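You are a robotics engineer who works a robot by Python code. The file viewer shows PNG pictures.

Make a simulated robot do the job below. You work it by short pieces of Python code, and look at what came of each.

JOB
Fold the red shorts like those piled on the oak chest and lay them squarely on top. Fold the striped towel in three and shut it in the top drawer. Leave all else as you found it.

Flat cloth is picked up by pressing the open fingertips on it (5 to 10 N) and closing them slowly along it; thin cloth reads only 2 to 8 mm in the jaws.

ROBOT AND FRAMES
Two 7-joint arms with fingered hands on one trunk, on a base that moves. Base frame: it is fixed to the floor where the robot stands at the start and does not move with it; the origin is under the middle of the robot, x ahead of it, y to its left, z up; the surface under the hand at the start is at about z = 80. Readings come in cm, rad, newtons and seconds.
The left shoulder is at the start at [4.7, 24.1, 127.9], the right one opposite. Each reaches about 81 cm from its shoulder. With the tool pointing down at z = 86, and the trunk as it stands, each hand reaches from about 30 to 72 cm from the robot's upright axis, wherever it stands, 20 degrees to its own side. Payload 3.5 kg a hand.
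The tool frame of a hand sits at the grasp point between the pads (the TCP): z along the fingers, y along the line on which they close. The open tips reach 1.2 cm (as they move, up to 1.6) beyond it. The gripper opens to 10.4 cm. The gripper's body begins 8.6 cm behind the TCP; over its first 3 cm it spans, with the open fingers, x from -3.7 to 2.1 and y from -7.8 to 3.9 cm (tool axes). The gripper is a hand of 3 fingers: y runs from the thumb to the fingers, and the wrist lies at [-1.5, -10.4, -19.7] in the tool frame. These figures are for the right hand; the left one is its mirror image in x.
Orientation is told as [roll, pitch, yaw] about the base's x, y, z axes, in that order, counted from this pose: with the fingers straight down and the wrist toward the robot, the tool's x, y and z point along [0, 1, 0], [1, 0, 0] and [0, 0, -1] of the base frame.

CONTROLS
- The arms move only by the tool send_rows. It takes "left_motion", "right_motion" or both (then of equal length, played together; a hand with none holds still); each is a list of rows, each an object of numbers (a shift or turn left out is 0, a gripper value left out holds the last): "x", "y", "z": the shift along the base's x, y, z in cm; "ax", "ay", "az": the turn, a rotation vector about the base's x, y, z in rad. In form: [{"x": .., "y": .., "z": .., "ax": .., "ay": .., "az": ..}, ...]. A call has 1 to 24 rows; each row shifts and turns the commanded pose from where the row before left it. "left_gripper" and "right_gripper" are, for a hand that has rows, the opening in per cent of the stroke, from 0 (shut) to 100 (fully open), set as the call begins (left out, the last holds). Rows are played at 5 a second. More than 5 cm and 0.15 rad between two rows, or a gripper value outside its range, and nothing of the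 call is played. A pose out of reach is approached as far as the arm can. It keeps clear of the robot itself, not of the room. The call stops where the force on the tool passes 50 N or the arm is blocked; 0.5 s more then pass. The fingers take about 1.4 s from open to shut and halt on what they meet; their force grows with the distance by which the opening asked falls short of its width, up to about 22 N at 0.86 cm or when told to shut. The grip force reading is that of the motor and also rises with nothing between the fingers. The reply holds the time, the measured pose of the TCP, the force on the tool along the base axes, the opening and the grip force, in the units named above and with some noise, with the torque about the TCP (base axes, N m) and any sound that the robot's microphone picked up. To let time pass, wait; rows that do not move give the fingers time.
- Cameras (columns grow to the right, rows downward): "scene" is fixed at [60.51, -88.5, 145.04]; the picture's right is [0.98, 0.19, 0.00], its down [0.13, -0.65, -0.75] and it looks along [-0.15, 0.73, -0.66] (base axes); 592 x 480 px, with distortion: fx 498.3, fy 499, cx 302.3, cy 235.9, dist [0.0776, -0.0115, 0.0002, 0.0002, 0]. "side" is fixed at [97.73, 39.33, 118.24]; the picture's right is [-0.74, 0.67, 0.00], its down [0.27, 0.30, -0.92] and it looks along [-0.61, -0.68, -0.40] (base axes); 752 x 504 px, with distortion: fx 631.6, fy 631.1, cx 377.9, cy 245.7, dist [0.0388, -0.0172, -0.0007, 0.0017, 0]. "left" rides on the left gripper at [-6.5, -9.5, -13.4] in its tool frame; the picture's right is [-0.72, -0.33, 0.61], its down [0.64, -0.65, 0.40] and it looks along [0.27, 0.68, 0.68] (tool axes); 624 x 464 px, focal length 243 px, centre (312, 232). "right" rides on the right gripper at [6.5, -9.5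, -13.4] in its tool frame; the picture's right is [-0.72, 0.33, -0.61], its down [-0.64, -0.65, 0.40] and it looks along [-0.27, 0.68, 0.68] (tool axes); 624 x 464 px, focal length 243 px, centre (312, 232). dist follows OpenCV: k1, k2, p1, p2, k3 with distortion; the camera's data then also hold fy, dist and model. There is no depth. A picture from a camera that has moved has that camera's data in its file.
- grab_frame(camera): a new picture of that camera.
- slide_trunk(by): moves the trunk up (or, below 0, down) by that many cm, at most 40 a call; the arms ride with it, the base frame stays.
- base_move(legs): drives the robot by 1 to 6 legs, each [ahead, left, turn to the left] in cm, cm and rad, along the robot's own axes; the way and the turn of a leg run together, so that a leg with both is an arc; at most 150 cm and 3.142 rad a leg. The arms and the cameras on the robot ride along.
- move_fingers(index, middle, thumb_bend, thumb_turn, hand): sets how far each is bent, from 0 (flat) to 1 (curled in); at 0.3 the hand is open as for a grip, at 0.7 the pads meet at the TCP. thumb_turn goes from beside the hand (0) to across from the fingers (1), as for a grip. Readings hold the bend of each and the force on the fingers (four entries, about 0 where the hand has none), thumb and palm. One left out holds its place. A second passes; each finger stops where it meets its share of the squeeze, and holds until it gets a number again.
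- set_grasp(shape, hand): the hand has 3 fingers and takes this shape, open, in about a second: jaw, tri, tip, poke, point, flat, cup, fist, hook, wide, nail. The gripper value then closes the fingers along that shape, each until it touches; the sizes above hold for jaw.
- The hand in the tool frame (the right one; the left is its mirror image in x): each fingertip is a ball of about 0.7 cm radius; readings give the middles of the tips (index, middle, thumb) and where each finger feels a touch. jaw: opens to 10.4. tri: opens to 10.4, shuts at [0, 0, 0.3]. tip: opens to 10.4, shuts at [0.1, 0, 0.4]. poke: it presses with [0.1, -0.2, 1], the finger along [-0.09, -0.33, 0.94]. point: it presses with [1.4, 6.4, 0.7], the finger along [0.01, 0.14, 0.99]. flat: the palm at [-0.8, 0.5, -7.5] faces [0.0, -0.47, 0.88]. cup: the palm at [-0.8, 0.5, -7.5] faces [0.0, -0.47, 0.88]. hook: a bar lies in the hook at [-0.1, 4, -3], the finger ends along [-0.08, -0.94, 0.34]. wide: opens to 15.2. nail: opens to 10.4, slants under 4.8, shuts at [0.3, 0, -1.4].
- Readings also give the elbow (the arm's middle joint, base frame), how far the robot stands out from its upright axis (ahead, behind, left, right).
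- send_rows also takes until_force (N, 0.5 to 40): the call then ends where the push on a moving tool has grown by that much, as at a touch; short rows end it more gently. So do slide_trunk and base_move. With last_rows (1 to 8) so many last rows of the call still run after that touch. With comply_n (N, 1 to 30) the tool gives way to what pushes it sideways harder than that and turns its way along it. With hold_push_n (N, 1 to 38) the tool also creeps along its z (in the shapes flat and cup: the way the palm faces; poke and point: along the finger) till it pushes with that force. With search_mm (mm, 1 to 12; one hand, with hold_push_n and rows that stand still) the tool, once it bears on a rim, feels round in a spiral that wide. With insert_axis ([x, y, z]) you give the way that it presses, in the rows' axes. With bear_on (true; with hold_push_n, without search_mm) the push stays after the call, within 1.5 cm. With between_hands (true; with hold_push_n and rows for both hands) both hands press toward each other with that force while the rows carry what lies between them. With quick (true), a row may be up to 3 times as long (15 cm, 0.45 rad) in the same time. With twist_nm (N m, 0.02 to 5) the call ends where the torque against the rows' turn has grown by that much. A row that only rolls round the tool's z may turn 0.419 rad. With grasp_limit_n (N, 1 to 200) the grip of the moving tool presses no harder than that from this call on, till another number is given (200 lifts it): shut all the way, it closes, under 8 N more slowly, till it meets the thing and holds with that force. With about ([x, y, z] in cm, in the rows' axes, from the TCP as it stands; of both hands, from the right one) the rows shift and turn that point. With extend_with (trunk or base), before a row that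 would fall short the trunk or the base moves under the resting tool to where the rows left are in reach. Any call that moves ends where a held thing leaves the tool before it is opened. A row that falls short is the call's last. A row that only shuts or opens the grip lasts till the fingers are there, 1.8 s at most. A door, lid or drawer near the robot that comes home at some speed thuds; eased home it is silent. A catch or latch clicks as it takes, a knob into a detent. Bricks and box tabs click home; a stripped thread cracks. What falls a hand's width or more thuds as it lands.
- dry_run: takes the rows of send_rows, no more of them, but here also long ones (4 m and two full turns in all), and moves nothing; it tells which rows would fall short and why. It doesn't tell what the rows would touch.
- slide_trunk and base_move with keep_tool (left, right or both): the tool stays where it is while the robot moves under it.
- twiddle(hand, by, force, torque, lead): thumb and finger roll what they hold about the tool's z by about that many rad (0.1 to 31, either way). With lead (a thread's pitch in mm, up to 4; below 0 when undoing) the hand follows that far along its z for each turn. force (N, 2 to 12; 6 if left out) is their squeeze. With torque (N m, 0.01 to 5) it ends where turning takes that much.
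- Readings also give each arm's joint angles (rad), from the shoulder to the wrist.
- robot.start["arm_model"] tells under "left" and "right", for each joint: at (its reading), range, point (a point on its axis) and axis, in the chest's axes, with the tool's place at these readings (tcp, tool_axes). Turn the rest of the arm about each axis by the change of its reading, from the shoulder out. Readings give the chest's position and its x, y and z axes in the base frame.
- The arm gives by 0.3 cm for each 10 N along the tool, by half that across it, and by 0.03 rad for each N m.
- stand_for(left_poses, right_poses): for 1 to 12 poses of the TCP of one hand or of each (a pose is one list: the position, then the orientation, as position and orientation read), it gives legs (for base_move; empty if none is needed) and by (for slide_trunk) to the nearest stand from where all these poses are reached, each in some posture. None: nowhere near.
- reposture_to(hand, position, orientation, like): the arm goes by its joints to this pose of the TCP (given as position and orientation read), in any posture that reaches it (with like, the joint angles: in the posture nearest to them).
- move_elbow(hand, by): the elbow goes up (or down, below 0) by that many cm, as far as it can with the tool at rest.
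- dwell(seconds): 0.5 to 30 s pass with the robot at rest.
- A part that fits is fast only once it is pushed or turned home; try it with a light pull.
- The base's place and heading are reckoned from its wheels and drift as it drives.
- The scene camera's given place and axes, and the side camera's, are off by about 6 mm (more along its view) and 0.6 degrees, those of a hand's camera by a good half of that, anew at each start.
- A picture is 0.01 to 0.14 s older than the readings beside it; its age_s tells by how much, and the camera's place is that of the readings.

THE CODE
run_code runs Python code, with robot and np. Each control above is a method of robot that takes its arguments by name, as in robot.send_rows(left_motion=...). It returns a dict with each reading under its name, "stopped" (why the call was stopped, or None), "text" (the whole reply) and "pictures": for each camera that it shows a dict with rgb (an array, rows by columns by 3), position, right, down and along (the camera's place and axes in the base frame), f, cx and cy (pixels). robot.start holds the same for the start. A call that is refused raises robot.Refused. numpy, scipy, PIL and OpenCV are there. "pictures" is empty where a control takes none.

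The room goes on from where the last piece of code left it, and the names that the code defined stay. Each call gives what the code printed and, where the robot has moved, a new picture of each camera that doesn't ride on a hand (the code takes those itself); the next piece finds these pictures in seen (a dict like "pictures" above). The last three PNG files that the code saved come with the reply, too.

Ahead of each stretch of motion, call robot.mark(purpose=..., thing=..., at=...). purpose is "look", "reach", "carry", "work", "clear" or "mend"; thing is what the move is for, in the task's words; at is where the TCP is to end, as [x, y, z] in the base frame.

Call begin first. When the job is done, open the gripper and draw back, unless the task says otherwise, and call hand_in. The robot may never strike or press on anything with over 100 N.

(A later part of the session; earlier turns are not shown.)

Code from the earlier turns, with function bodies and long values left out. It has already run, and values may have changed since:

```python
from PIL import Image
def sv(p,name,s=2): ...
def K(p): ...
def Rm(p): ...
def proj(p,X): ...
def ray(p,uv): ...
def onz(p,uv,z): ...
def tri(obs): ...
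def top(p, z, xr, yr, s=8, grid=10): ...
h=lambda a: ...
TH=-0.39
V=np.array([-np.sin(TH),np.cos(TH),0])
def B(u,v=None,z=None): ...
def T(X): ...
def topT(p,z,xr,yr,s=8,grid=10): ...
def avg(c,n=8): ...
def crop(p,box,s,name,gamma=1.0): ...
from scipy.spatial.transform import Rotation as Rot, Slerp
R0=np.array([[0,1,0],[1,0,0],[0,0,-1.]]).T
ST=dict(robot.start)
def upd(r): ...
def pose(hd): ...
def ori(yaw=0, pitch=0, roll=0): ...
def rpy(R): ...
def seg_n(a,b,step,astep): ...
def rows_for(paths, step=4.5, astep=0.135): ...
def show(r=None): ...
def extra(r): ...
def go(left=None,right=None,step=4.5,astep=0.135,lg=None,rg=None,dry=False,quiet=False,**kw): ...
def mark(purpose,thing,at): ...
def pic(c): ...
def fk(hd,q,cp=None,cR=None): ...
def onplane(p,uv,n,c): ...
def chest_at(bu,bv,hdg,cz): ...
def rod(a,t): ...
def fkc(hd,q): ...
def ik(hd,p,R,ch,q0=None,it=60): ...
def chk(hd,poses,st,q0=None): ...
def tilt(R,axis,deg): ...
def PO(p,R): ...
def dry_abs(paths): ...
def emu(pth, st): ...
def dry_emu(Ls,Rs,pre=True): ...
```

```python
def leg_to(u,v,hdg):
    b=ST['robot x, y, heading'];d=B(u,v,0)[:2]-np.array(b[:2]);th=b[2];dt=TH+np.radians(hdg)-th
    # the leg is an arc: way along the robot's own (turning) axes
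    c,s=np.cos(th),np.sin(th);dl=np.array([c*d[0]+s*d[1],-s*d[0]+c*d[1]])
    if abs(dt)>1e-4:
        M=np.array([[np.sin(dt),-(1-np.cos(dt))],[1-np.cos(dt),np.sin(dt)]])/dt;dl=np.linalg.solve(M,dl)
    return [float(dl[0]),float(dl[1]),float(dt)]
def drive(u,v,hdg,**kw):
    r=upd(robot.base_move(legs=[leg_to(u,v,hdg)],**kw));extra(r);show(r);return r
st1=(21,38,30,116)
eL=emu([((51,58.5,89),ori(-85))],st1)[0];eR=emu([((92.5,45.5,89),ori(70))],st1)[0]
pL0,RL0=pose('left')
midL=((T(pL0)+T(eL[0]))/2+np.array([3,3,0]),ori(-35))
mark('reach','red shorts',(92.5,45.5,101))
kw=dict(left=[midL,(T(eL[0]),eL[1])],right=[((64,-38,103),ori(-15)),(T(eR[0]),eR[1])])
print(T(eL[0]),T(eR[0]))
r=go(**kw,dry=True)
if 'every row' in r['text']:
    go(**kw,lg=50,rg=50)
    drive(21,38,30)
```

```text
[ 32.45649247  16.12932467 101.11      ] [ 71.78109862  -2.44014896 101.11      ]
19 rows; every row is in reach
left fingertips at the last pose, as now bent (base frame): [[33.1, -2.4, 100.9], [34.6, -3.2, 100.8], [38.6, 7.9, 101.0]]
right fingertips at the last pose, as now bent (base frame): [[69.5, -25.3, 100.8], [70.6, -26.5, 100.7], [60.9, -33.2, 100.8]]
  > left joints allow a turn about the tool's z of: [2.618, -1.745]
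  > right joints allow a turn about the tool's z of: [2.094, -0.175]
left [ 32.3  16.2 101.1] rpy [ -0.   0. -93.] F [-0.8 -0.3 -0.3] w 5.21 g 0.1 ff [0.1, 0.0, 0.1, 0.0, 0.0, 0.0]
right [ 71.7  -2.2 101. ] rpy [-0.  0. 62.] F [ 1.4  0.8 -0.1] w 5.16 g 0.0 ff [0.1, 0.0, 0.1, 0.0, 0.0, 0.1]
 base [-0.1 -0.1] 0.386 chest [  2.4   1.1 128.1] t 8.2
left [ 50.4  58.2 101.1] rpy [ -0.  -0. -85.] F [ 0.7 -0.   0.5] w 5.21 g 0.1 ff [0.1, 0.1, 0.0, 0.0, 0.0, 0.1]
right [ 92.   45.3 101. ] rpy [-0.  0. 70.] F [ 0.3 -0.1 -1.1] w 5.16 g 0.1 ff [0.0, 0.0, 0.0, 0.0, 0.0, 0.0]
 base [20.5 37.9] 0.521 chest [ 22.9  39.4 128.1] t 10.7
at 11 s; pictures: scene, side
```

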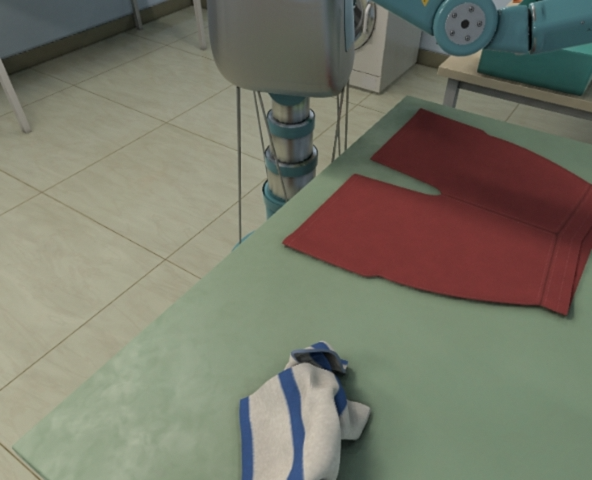

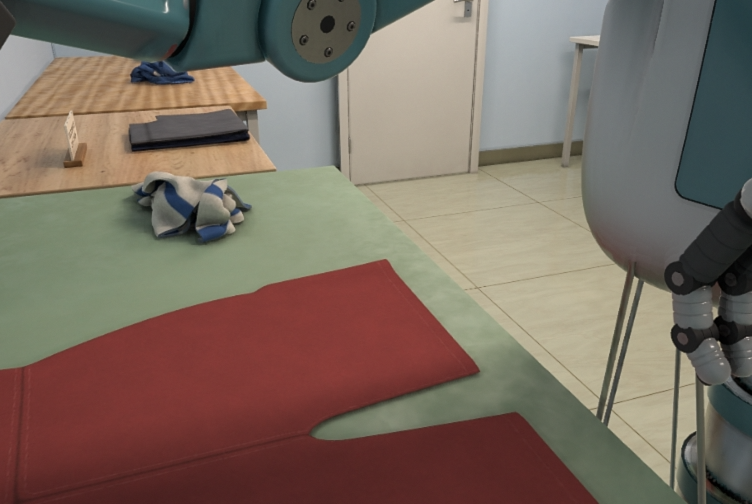

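```python
s1=seen['scene'];s2=seen['side']
X,e=tri([(s1,(346,88)),(s2,(636,270))]);print('wire top',T(X).round(1),e)
for vv in (30,35,40):
    print(vv,T(onplane(s1,[(354,40),(353,65),(347,83),(338,92)],V,vv)).round(1).tolist())
print(ST['left_elbow'],ST['right_elbow'],T(ST['left_elbow']),T(ST['right_elbow']))
PL=pic('left');PR=pic('right')
Image.fromarray(np.hstack([PL['rgb'],PR['rgb']])).save('h.png')
Image.fromarray(np.hstack([topT(p,80.4,(35,105),(-10,75),9) for p in (PL,PR)])).save('t.png')
```

```text
wire top [38.9 35.3 94.9] [0.07748312150086784, 0.0774831215008857]
30 [[42.9, 30.0, 107.8], [43.1, 30.0, 102.9], [41.9, 30.0, 98.8], [39.9, 30.0, 96.3]]
35 [[40.2, 35.0, 105.8], [40.4, 35.0, 100.5], [39.3, 35.0, 96.2], [37.1, 35.0, 93.6]]
40 [[37.6, 40.0, 103.7], [37.8, 40.0, 98.2], [36.6, 40.0, 93.6], [34.3, 40.0, 90.8]]
[55.22, 61.25, 107.94] [68.42, -1.63, 116.0] [ 27.78693786  77.6446842  107.94      ] [ 63.90198499  24.5048896  116.        ]
at 11 s; pictures: h.png, t.png
```

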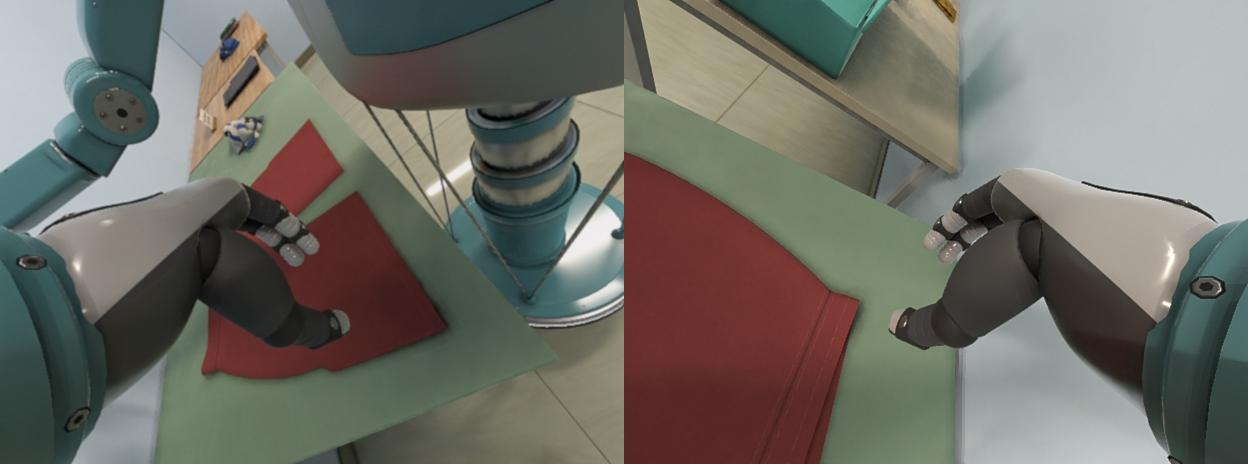

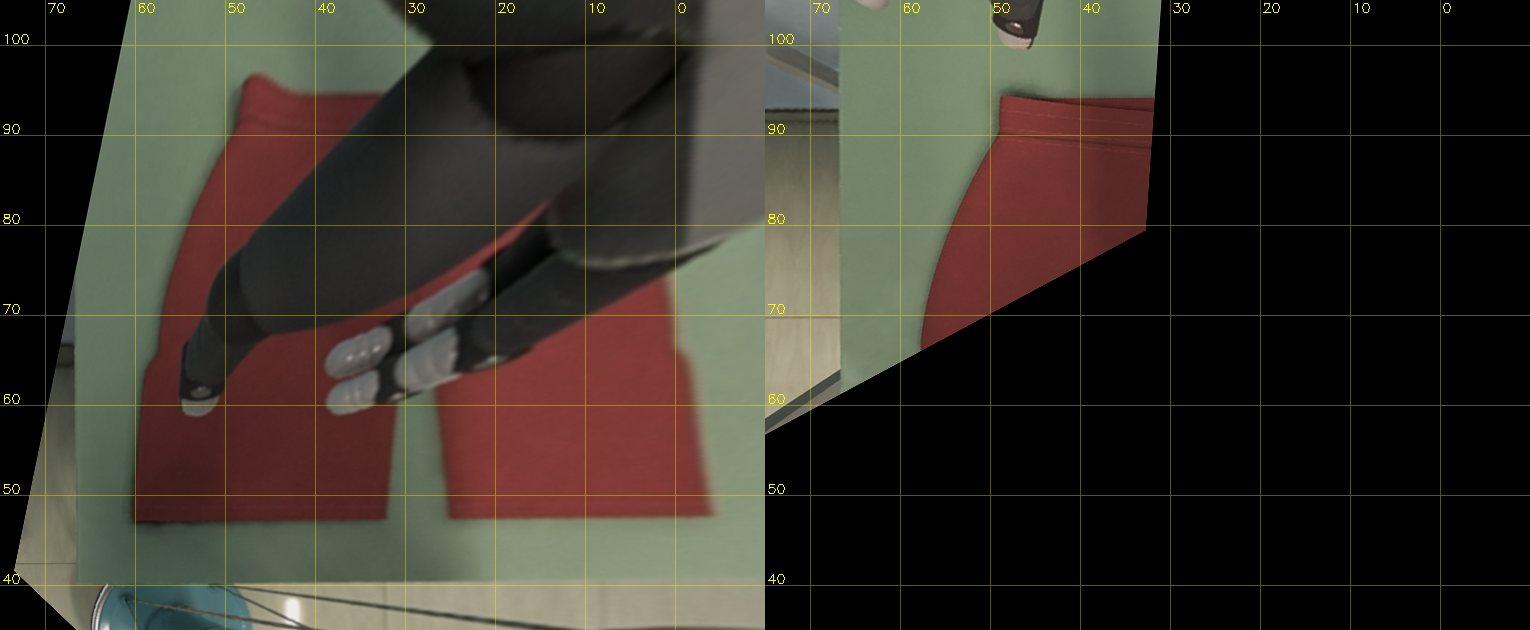

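```python
print(ST['left_fingertips'],ST['right_fingertips'])
mark('reach','red shorts',(91,44.2,83))
r=upd(robot.slide_trunk(by=-11));extra(r);show(r);print(ST['chest axes'])
r=go(left=[((49.4,56.1,83.6),ori(-87))],right=[((91,44.3,83.6),ori(70))],dry=True)
if 'every row' in r['text']:
    go(left=[((49.4,56.1,83.6),ori(-87))],right=[((91,44.3,83.6),ori(70))],step=2.5)
def hands(name='h.png',s=1.3):
    global PL,PR
    PL=pic('left');PR=pic('right');sv(np.hstack([PL['rgb'],PR['rgb']]),name,s)
hands()
Image.fromarray(np.hstack([topT(PL,80.7,(40,65),(45,70),24,5),topT(PR,81.2,(80,105),(33,58),24,5)])).save('t.png')
```

```text
[[-0.61, 3.29, 0.38], [1.13, 3.31, 0.24], [0.04, -3.42, 0.31]] [[0.63, 3.27, 0.4], [-1.09, 3.36, 0.45], [0.02, -3.43, 0.28]]
left [50.4 58.1 90.3] rpy [ -0.   0. -85.] F [ 0.9  0.6 -0.8] w 5.21 g 0.0 ff [0.1, 0.0, 0.0, 0.0, 0.0, 0.0]
right [91.8 45.1 90.2] rpy [-0. -0. 70.] F [-0.4  0.7 -0.8] w 5.16 g 0.1 ff [0.0, 0.1, 0.0, 0.0, 0.0, 0.1]
 base [20.5 37.9] 0.521 chest [ 25.3  40.7 117. ] t 12.6
[[0.9786, 0.1331, -0.1571], [-0.1348, 0.9909, -0.0001], [0.1556, 0.0212, 0.9876]]
2 rows; every row is in reach
left fingertips at the last pose, as now bent (base frame): [[65.3, 30.3, 83.1], [67.0, 29.7, 83.2], [68.1, 36.4, 83.2]]
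right fingertips at the last pose, as now bent (base frame): [[102.8, 9.1, 83.1], [104.1, 8.0, 83.1], [98.8, 3.8, 83.2]]
  > left joints allow a turn about the tool's z of: [2.793, -1.92]
  > right joints allow a turn about the tool's z of: [2.269, -0.349]
left [49.3 56.2 83.5] rpy [ -0.  -0. -87.] F [ 0.3  0.  -0.8] w 5.21 g 0.1 ff [0.0, 0.0, 0.1, 0.1, 0.0, 0.0]
right [91.1 44.1 83.5] rpy [ 0.  0. 70.] F [ 0.6 -0.7  0.2] w 5.16 g 0.1 ff [0.0, 0.0, 0.0, 0.0, 0.0, 0.0]
 base [20.5 37.9] 0.521 chest [ 25.3  40.7 117. ] t 13.8
at 14 s; pictures: scene, side, h.png, t.png
```

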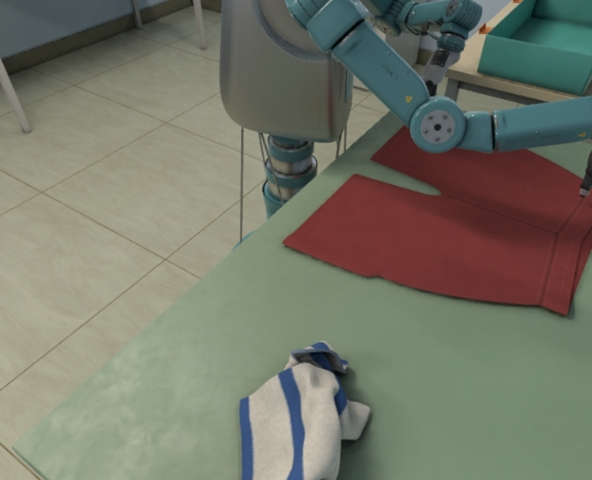

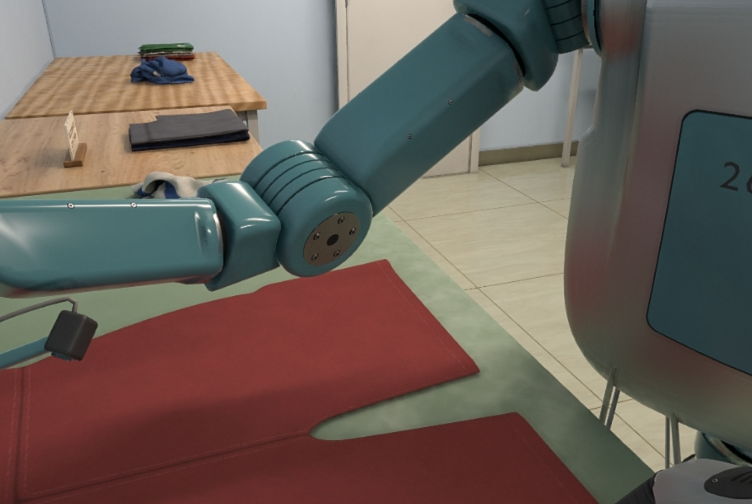

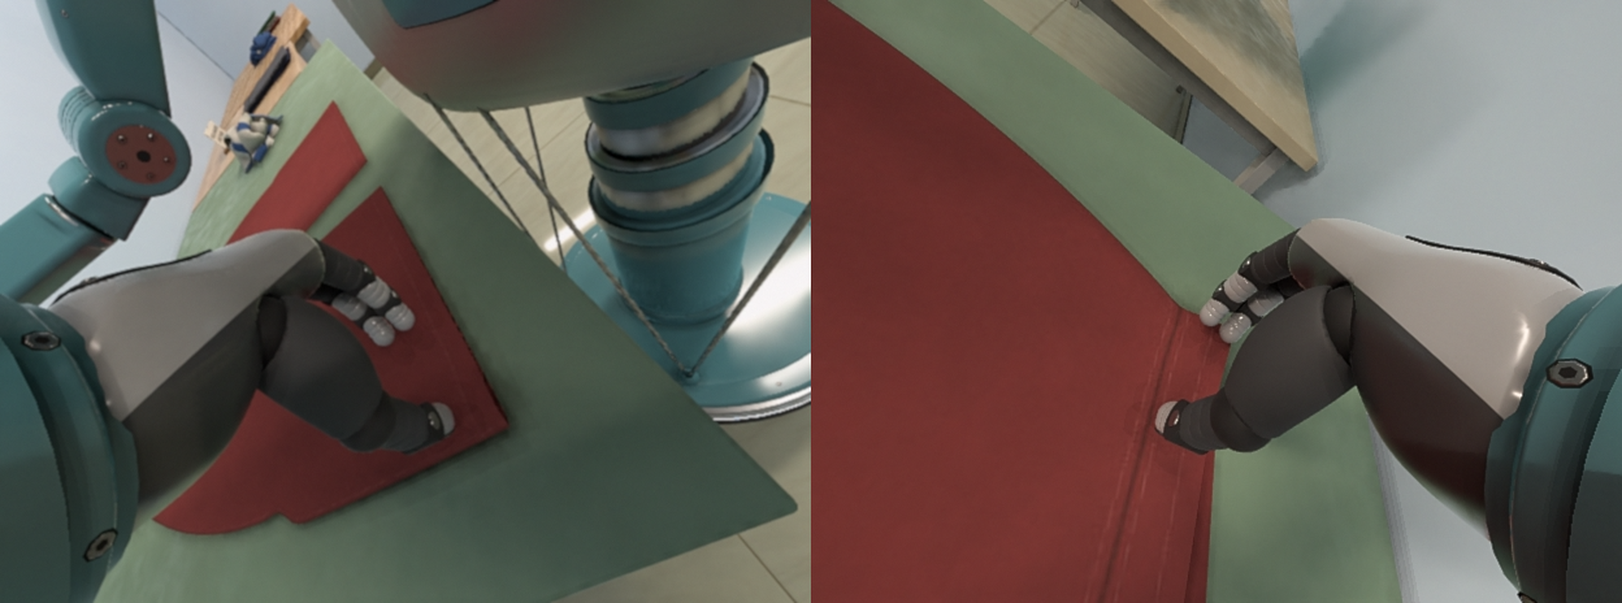

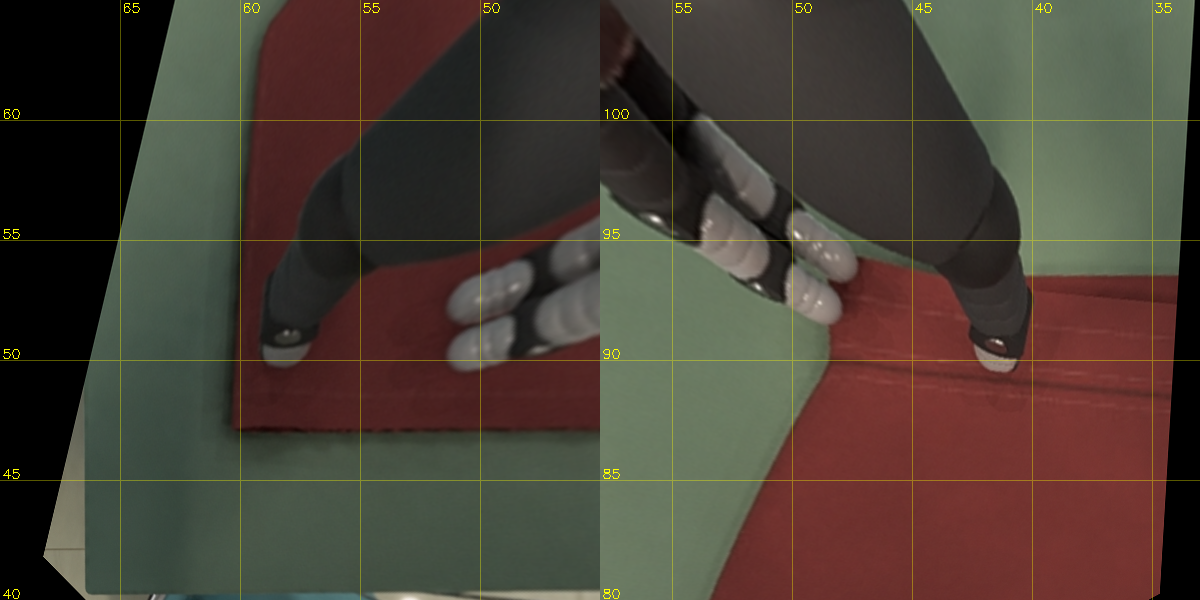

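```python
def row(d=(0,0,0),w=(0,0,0)):
    d=B(d);w=B(w);return dict(x=float(d[0]),y=float(d[1]),z=float(d[2]),ax=float(w[0]),ay=float(w[1]),az=float(w[2]))
def sr(**kw):
    r=upd(robot.send_rows(**kw));extra(r);show(r);return r
mark('reach','red shorts',(91,44.2,81.2))
sr(left_motion=[row((0,-0.15,-0.7))]*2+[row((0,0,-0.4))]*4,right_motion=[row((0,0,-0.7))]*2+[row((0,0,-0.4))]*4,until_force=3)
sr(left_motion=[row()]*4,right_motion=[row()]*4,hold_push_n=7)
hands()
```

```text
> left joints allow a turn about the tool's z of: [2.793, -1.92]
  > right joints allow a turn about the tool's z of: [2.269, -0.349]
  > stopped in row 6 (left hand): the force on the tool changed by as much as was asked; the commanded pose now lies on the row's line, as far along as the tool got
STOPPED: stopped in row 6 (left hand): the force on the tool changed by as much as was asked; the commanded pose now lies on the row's line, as far along as the tool got
left [49.4 55.9 81.4] rpy [ -0.  -0. -87.] F [-0.4  0.1  1.6] w 5.22 g 0.1 ff [0.0, 0.2, 0.1, 0.0, 0.0, 0.0]
right [91.1 44.3 81.4] rpy [ 0.  0. 70.] F [0.9 0.2 1.4] w 5.15 g 0.0 ff [0.1, 0.1, 0.0, 0.1, 0.1, 0.1]
 base [20.5 37.9] 0.521 chest [ 25.3  40.7 117. ] t 15.7
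  > left_mean force: [0.63, 0.24, 5.0]
  > right_mean force: [-0.59, -0.06, 4.89]
  > left joints allow a turn about the tool's z of: [2.793, -1.92]
  > right joints allow a turn about the tool's z of: [2.269, -0.349]
left [49.4 55.9 81.4] rpy [ -0.  -0. -87.] F [0.3 0.5 6.4] w 5.18 g 0.1 ff [0.0, 0.0, 0.1, 0.0, 0.1, 0.1]
right [91.1 44.3 81.4] rpy [-0. -0. 70.] F [-0.4 -1.1  7.8] w 5.18 g 0.0 ff [0.0, 0.0, 0.0, 0.0, 0.0, 0.0]
 base [20.5 37.9] 0.521 chest [ 25.3  40.7 117.1] t 16.8
at 17 s; pictures: scene, side, h.png
```

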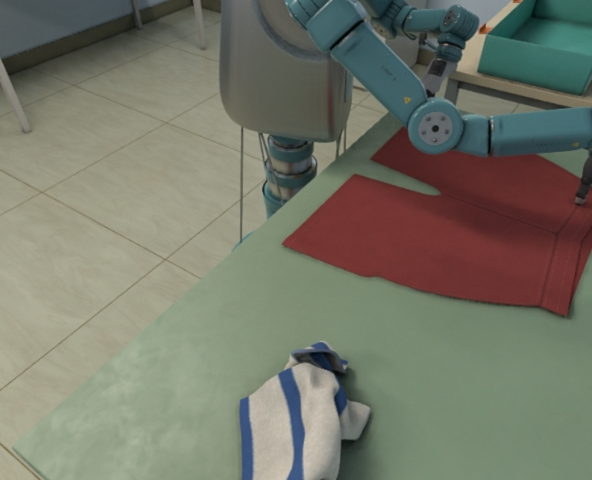

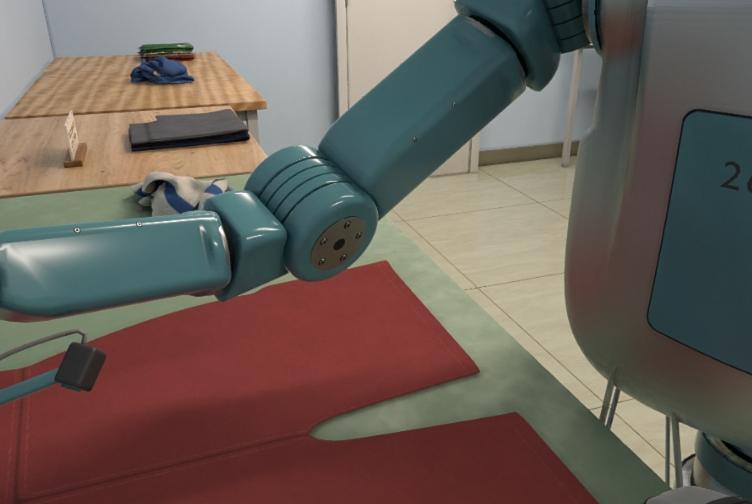

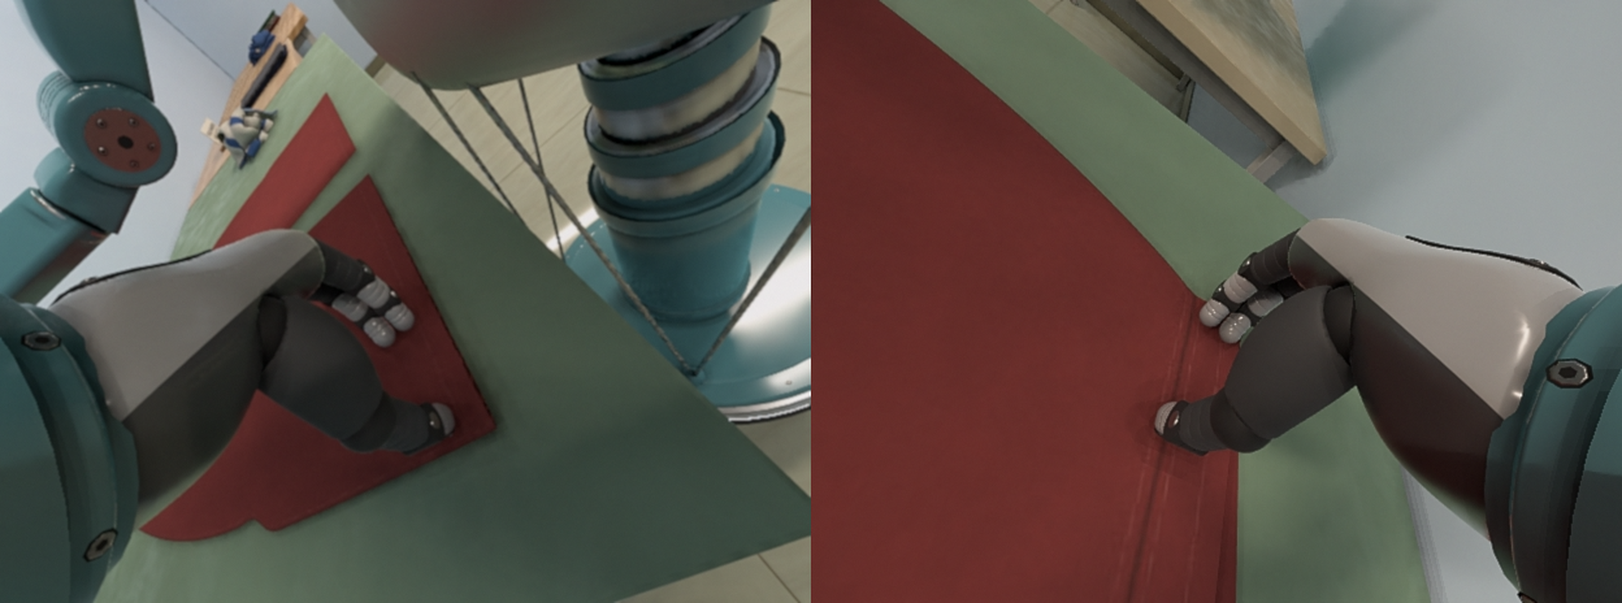

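```python
def pinch(dl=None,dr=None,steps=(32,14,0),push=7,start=50):
    # dl/dr: unit direction (table frame) in which the TCP follows so that one side of the jaw stands still
    g0=start
    for g in steps:
        s=(g0-max(g,5))*0.104/2;n=2 if g>0 else 2
        a={}
        for hd,d in(('left',dl),('right',dr)):
            if d is not None:
                a[hd+'_motion']=[row(np.array(d)*s/n)]*n+([row()]*2 if g==0 else []);a[hd+'_gripper']=g
        r=upd(robot.send_rows(**a,hold_push_n=push));g0=g
        if r['stopped']: break
    show(r);return r
mark('reach','red shorts',(90.3,42.1,81.4))
yl=T(pose('left')[1][:,1]);yr=T(pose('right')[1][:,1]);yl[2]=0;yr[2]=0
pinch(yl,-yr)
hands()
```

```text
left [49.5 53.5 81.3] rpy [ -0.  -0. -87.] F [0.6 1.8 8.2] w 0.61 g 22.2 ff [0.1, 0.0, 0.1, 0.1, 0.1, 0.1]
right [90.4 42.1 81.3] rpy [-0. -0. 70.] F [2.4 1.  7.3] w 0.95 g 21.9 ff [0.0, 0.1, 0.0, 0.1, 0.0, 0.0]
 base [20.5 37.9] 0.521 chest [ 25.3  40.7 117.1] t 20.1
at 20 s; pictures: scene, side, h.png
```

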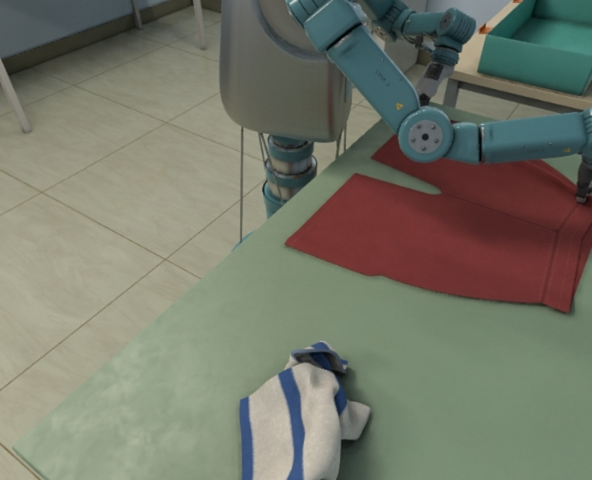

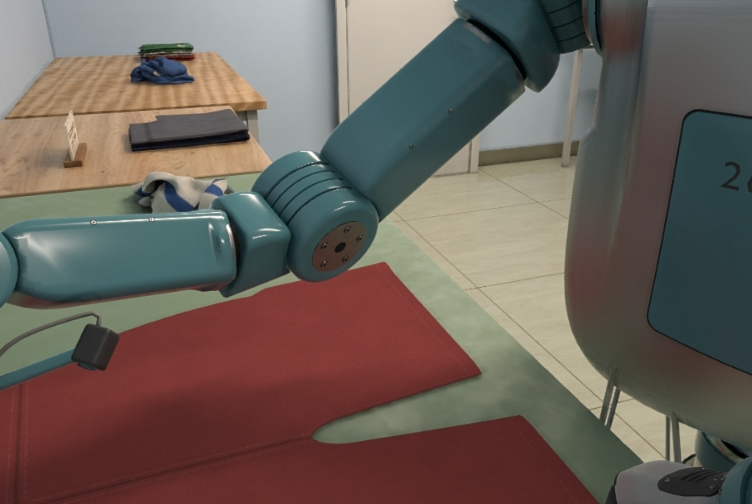

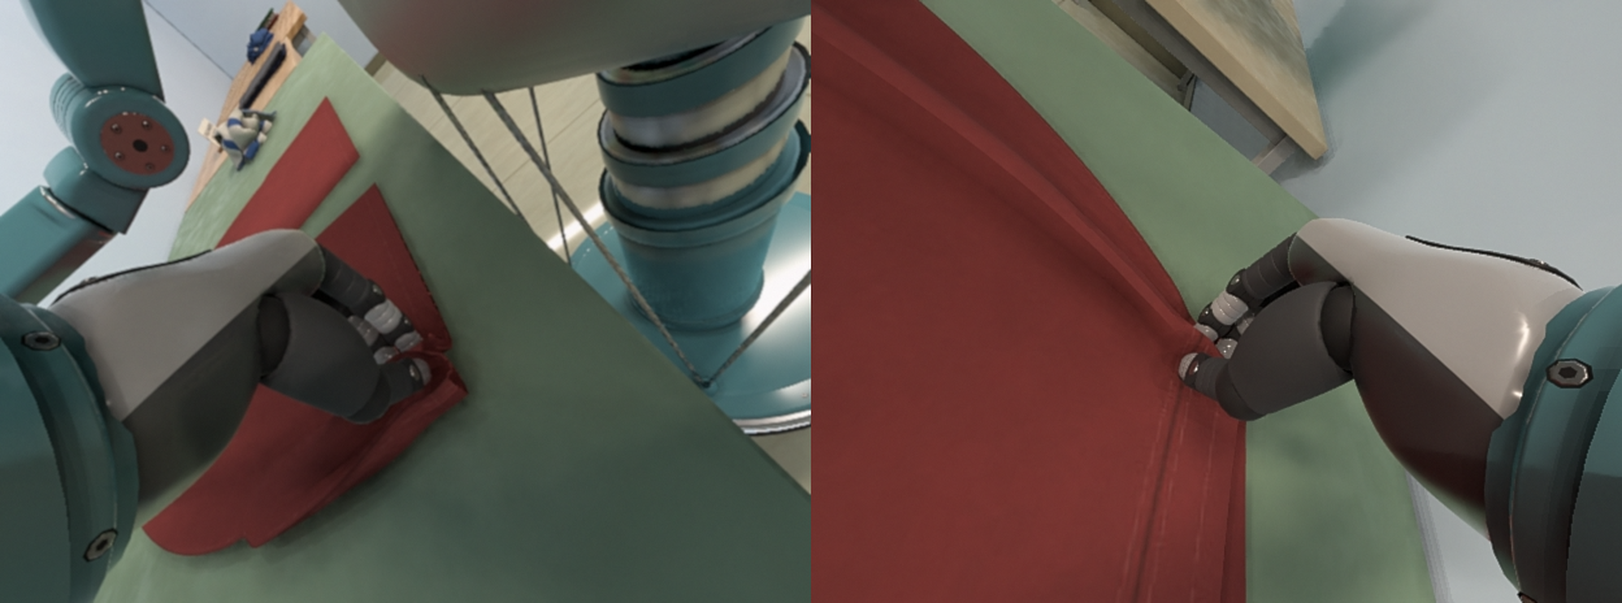

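```python
def dry2(Ls,Rs):
    pl=[];pr=[]
    for (pth,st) in Ls: pl+=emu(pth,st)
    for (pth,st) in Rs: pr+=emu(pth,st)
    a={}
    if pl:a['left']=pl
    if pr:a['right']=pr
    rows=rows_for(a,70,2.0)
    t=robot.dry_run(**{k+'_motion':rows[k] for k in rows})['text']
    print(len(next(iter(rows.values()))),max(len(pl),len(pr)),'\n'.join(l for l in t.split('\n') if 'fingertips' not in l))
cz=ST['chest position'][2]
for S in (18,22,26):
    st1=(20.5,37.9,29.85,cz);st2=(20.5,37.9-S,29.85,cz)
    L1=[((50,50,87),ori(-87)),((50.5,42,97),ori(-88))]
    R1=[((90.2,41.5,84),ori(70)),((90,40,87.5),ori(75,15))]
    L2=[((50.5,42-S,97),ori(-88)),((49.5,5.5,83.5),ori(-92)),((49.5,5.5,83.5),ori(-92,-25)),((49.5,-3,83),ori(-92,-25))]
    R2=[((90,40-S,87.5),ori(75,15)),((90.4,17,83.5),ori(90,45)),((90.4,17,83.5),ori(100,45)),((90.4,9,83),ori(100,45))]
    print(S);dry2([(L1,st1),(L2,st2)],[(R1,st1),(R2,st2)])
ims=[topT(seen[c],80.6,(40,102),(-12,66),9) for c in ['scene','side']]
Image.fromarray(np.hstack(ims)).save('t.png')
```

```text
18
6 6 left hand would fall short: row 4, 5, 6 (row 4: joint 2 at its end (1 is at the shoulder); short by 0.9 cm and 0.0 rad; no clear posture reaches the last pose from here; it does with the base 0.0 cm ahead and -20.0 to the left and the trunk moved by 15.0; with extend_with the robot looks for a place from which the rows are in reach)
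right hand would fall short: row 4, 5, 6 (row 4: the arm is stretched; short by 0.8 cm and 0.052 rad; the last pose is in reach with the trunk moved by -20.0 cm; with extend_with the robot looks for a place from which the rows are in reach)
22
6 6 left hand would fall short: row 5, 6 (row 5: joint 2 at its end (1 is at the shoulder); short by 0.2 cm and 0.262 rad; no clear posture reaches the last pose from here; it does with the base -14.1 cm ahead and -14.1 to the left; with extend_with the robot looks for a place from which the rows are in reach)
right hand would fall short: row 4, 5, 6 (row 4: the arm is stretched; short by 0.4 cm and 0.052 rad; the last pose is in reach with the trunk moved by -20.0 cm; with extend_with the robot looks for a place from which the rows are in reach)
26
6 6 left hand would fall short: row 5, 6 (row 5: joint 2 at its end (1 is at the shoulder); short by 0.1 cm and 0.087 rad; no clear posture reaches the last pose from here; it does with the base -14.1 cm ahead and -14.1 to the left; it does with the tool turned by [-0.471, 0.209, 0.0] rad about the base axes; with extend_with the robot looks for a place from which the rows are in reach)
right hand would fall short: row 4, 5, 6 (row 4: the arm is stretched; short by 0.4 cm and 0.035 rad; the last pose is in reach with the trunk moved by -15.0 cm; with extend_with the robot looks for a place from which the rows are in reach)
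at 20 s; pictures: scene, side, t.png
```

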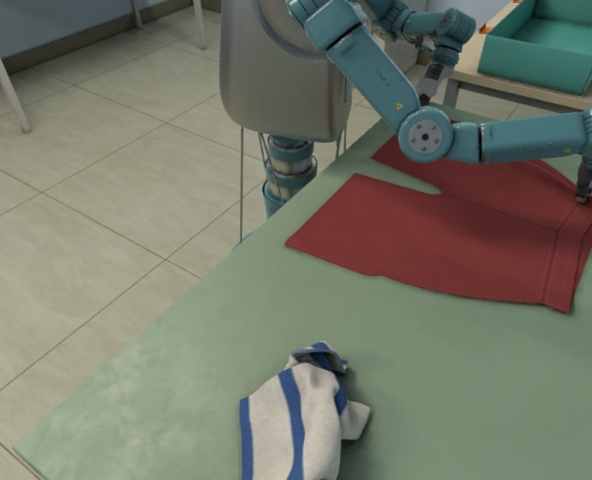

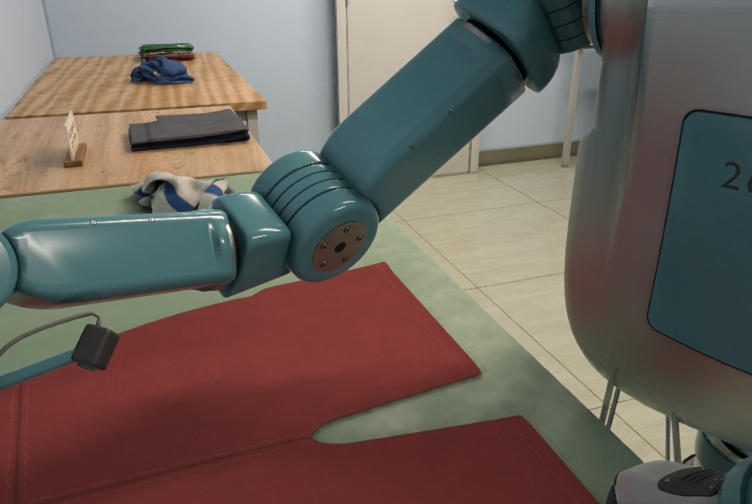

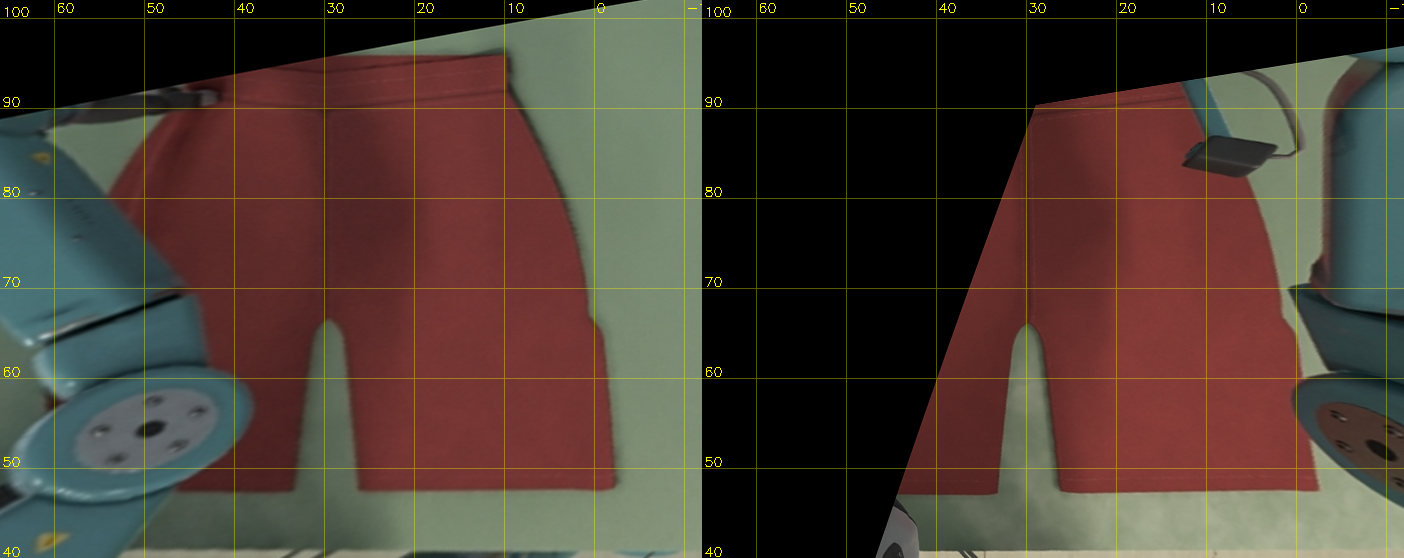

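```python
for S in (28,31):
    st1=(20.5,37.9,29.85,cz);st2=(20.5,37.9-S,29.85,cz)
    L1=[((50,50,87),ori(-87)),((50.8,44,96),ori(-88))]
    R1=[((90.2,39.5,85),ori(70,5)),((90,30,92),ori(70,25))]
    L2=[((50.8,44-S,96),ori(-88)),((49.5,5.5,83.5),ori(-92)),((49.5,5.5,83.5),ori(-92,-20)),((49.5,-3,83),ori(-92,-10))]
    R2=[((90,30,92),ori(70,25)),((90.4,17,83.5),tilt(ori(90,45),(0,1,0),-30)),((90.4,17,83.5),ori(72,50)),((90.4,9,83),ori(72,50))]
    print(S);dry2([(L1,st1),(L2,st2)],[(R1,st1),(R2,st2)])
```

```text
28
6 6 left hand would fall short: row 6 (row 6: joint 2 at its end (1 is at the shoulder); short by 5.1 cm and 0.105 rad; no clear posture reaches the last pose from here; it does with the base -7.1 cm ahead and -7.1 to the left; it does with the tool turned by [-0.244, -0.087, -0.035] rad about the base axes; with extend_with the robot looks for a place from which the rows are in reach)
31
6 6 every row is in reach
at 20 s; pictures: scene, side
```

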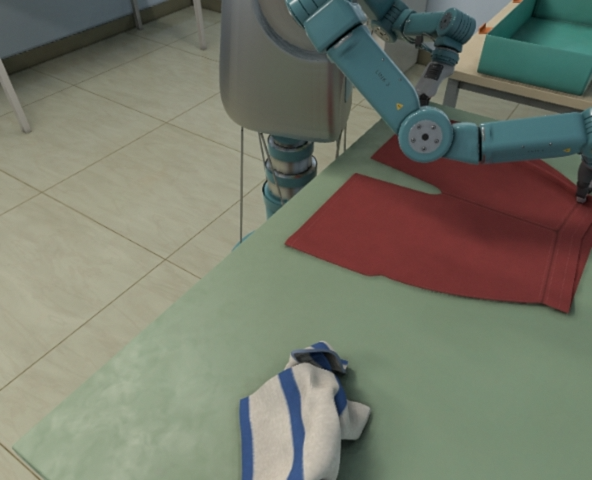

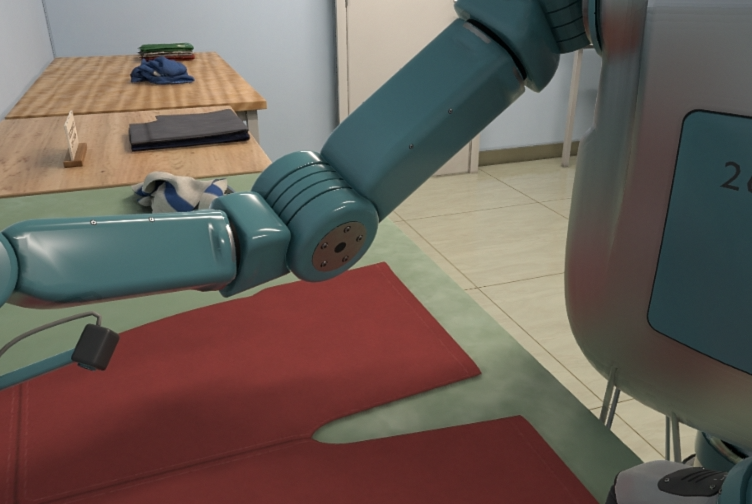

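```python
mark('work','red shorts',(90,30,92))
go(left=[((50,51.5,86.5),ori(-87)),((50.6,45.5,95),ori(-88))],right=[((90.2,39,85.5),ori(70,5)),((90,30.5,91.5),ori(70,25))],step=2.5)
hands()
```

```text
> left joints allow a turn about the tool's z of: [2.094, -0.524]
  > right joints allow a turn about the tool's z of: [4.189, -1.222]
left [50.4 45.5 94.6] rpy [ -0.   0. -88.] F [ 0.8 -0.3 -1. ] w 0.02 g 22.1 ff [0.0, 0.1, 0.0, 0.0, 0.0, 0.0]
right [89.9 30.5 91.1] rpy [  0. -24.  70.] F [-0.9  0.2 -0.6] w 0.58 g 21.8 ff [0.1, 0.1, 0.0, 0.1, 0.0, 0.0]
 base [20.5 37.9] 0.521 chest [ 25.3  40.6 117.1] t 22.2
at 23 s; pictures: scene, side, h.png
```

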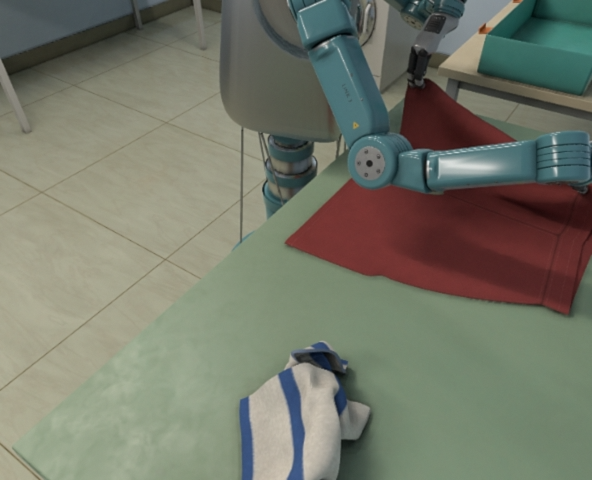

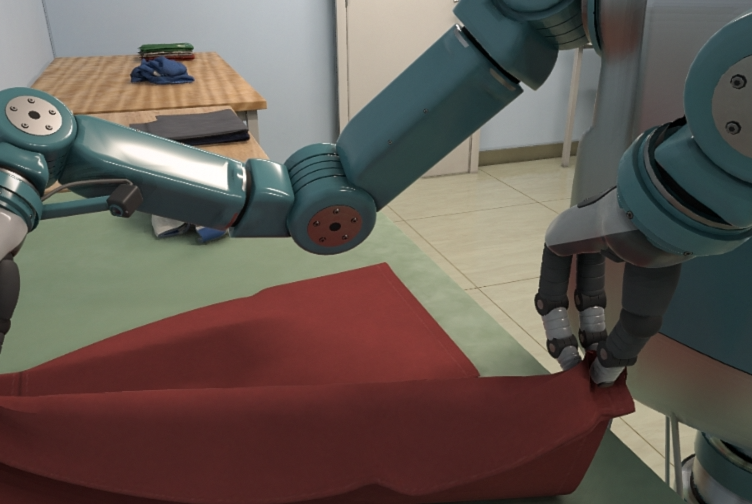

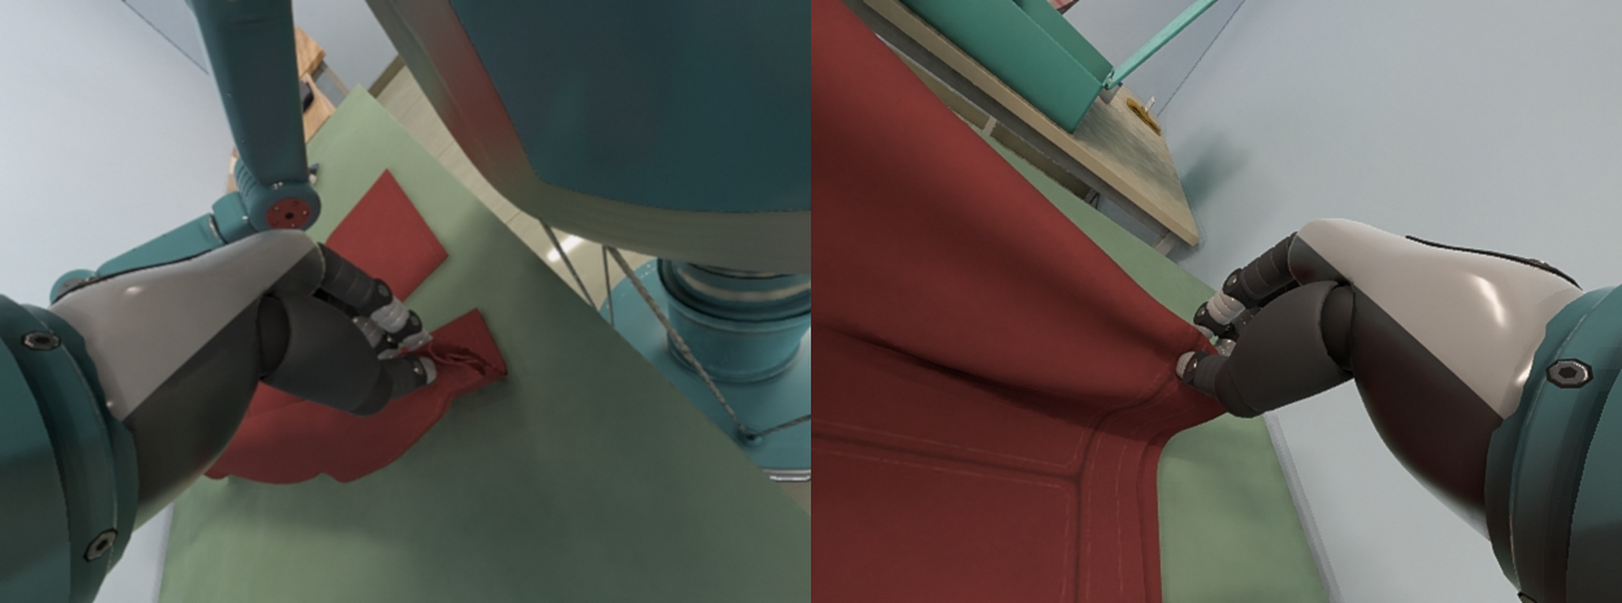

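```python
mark('work','red shorts',(50.5,13.5,94.7))
drive(20.5,5.9,29.85,keep_tool='right')
print(T(ST['right_elbow']),T(ST['left_elbow']))
hands()
ims=[topT(pic(c),80.6,(40,102),(-12,66),9) for c in ['scene','side']]
Image.fromarray(np.hstack(ims)).save('t.png')
```

```text
left [50.8 14.1 94.6] rpy [ -0.   0. -88.] F [ 1.2 -0.  -0.7] w 0.02 g 22.2 ff [0.1, 0.1, 0.0, 0.1, 0.1, 0.0]
right [89.9 31.2 91. ] rpy [  0. -24.  70.] F [-1.8 -0.5 -0.1] w 0.57 g 21.8 ff [0.0, 0.0, 0.0, 0.0, 0.0, 0.0]
 base [20.9  6.4] 0.53 chest [ 25.6   9.1 117.2] t 29.8
[62.361553  -0.6280185 99.69     ] [ 37.3235937   43.52860155 100.43      ]
at 30 s; pictures: scene, side, h.png, t.png
```

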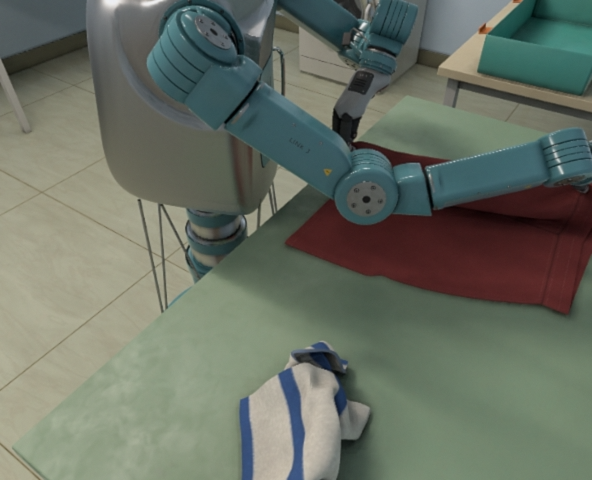

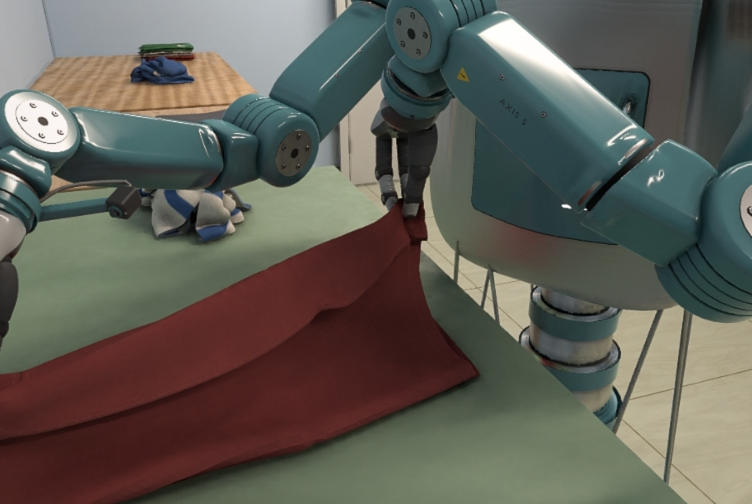

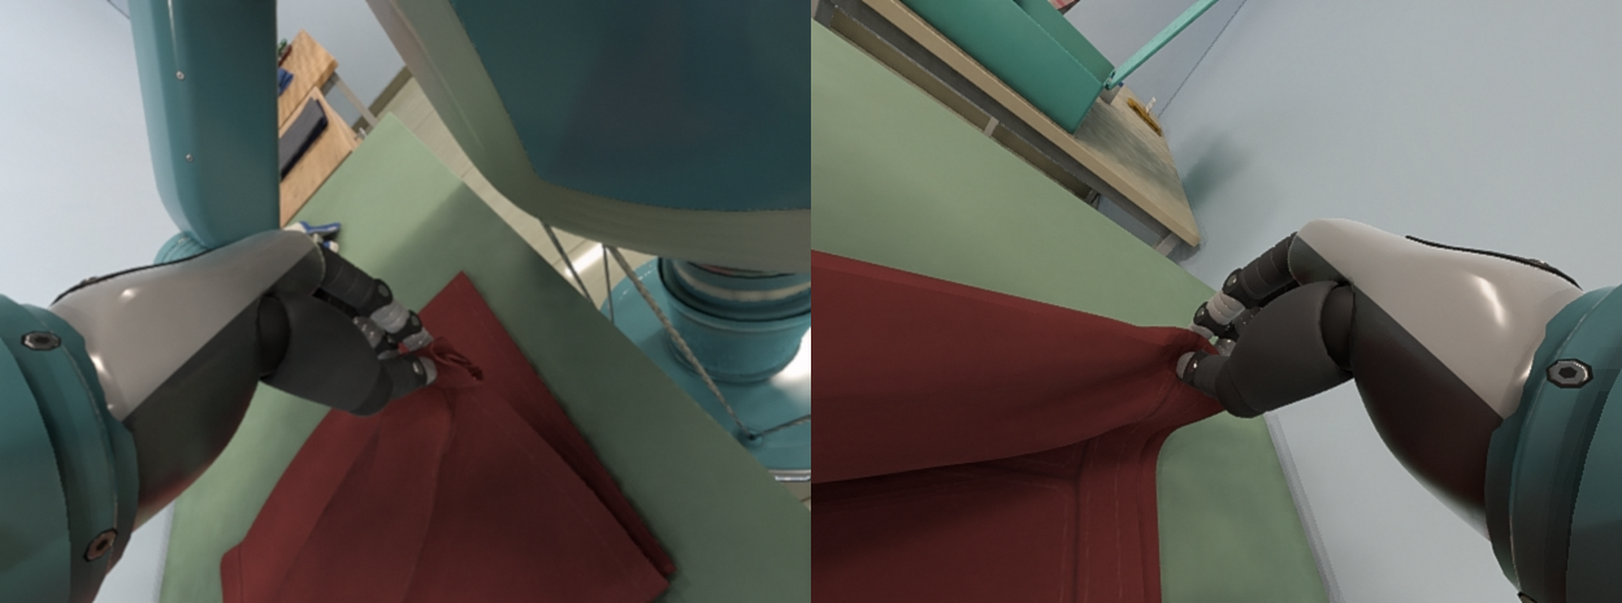

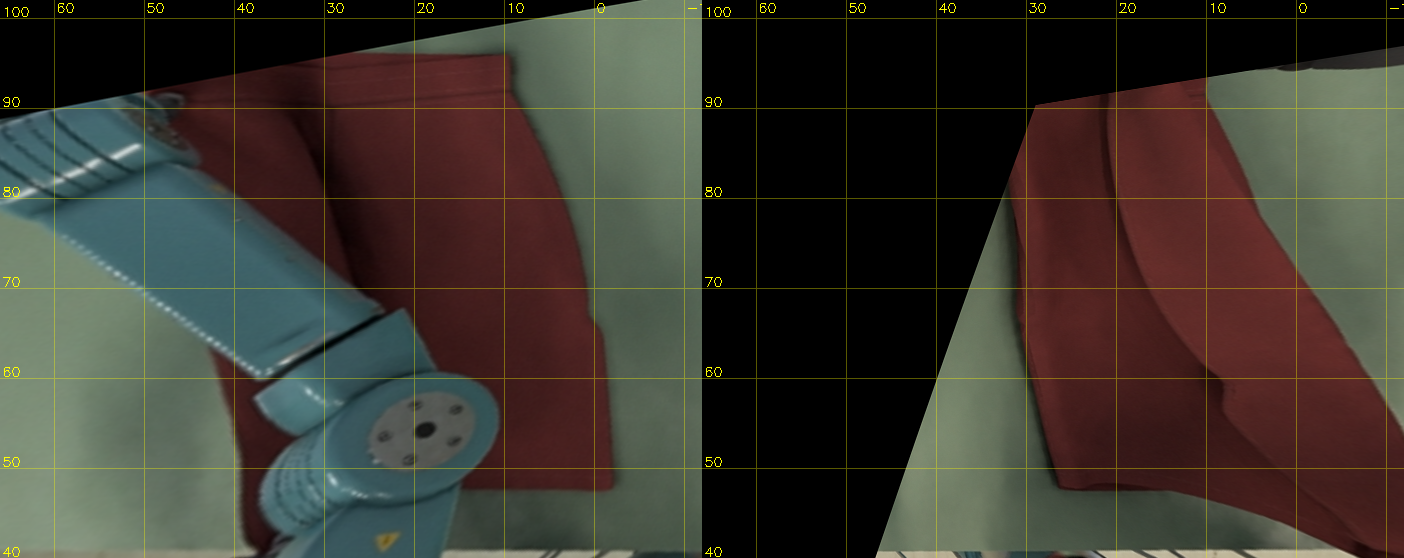

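```python
print(T(onz(PL,[(462/1.3,271/1.3),(676/1.3,570/1.3),(668/1.3,590/1.3)],80.5)).round(1))
Image.fromarray(np.hstack([topT(PL,80.5,(35,100),(-12,45),11,5),topT(PR,80.7,(35,100),(-12,45),11,5)])).save('t.png')
```

```text
[[47.7 -1.9 80.5]
 [47.4 26.2 80.5]
 [48.4 26.8 80.5]]
at 30 s; pictures: t.png
```

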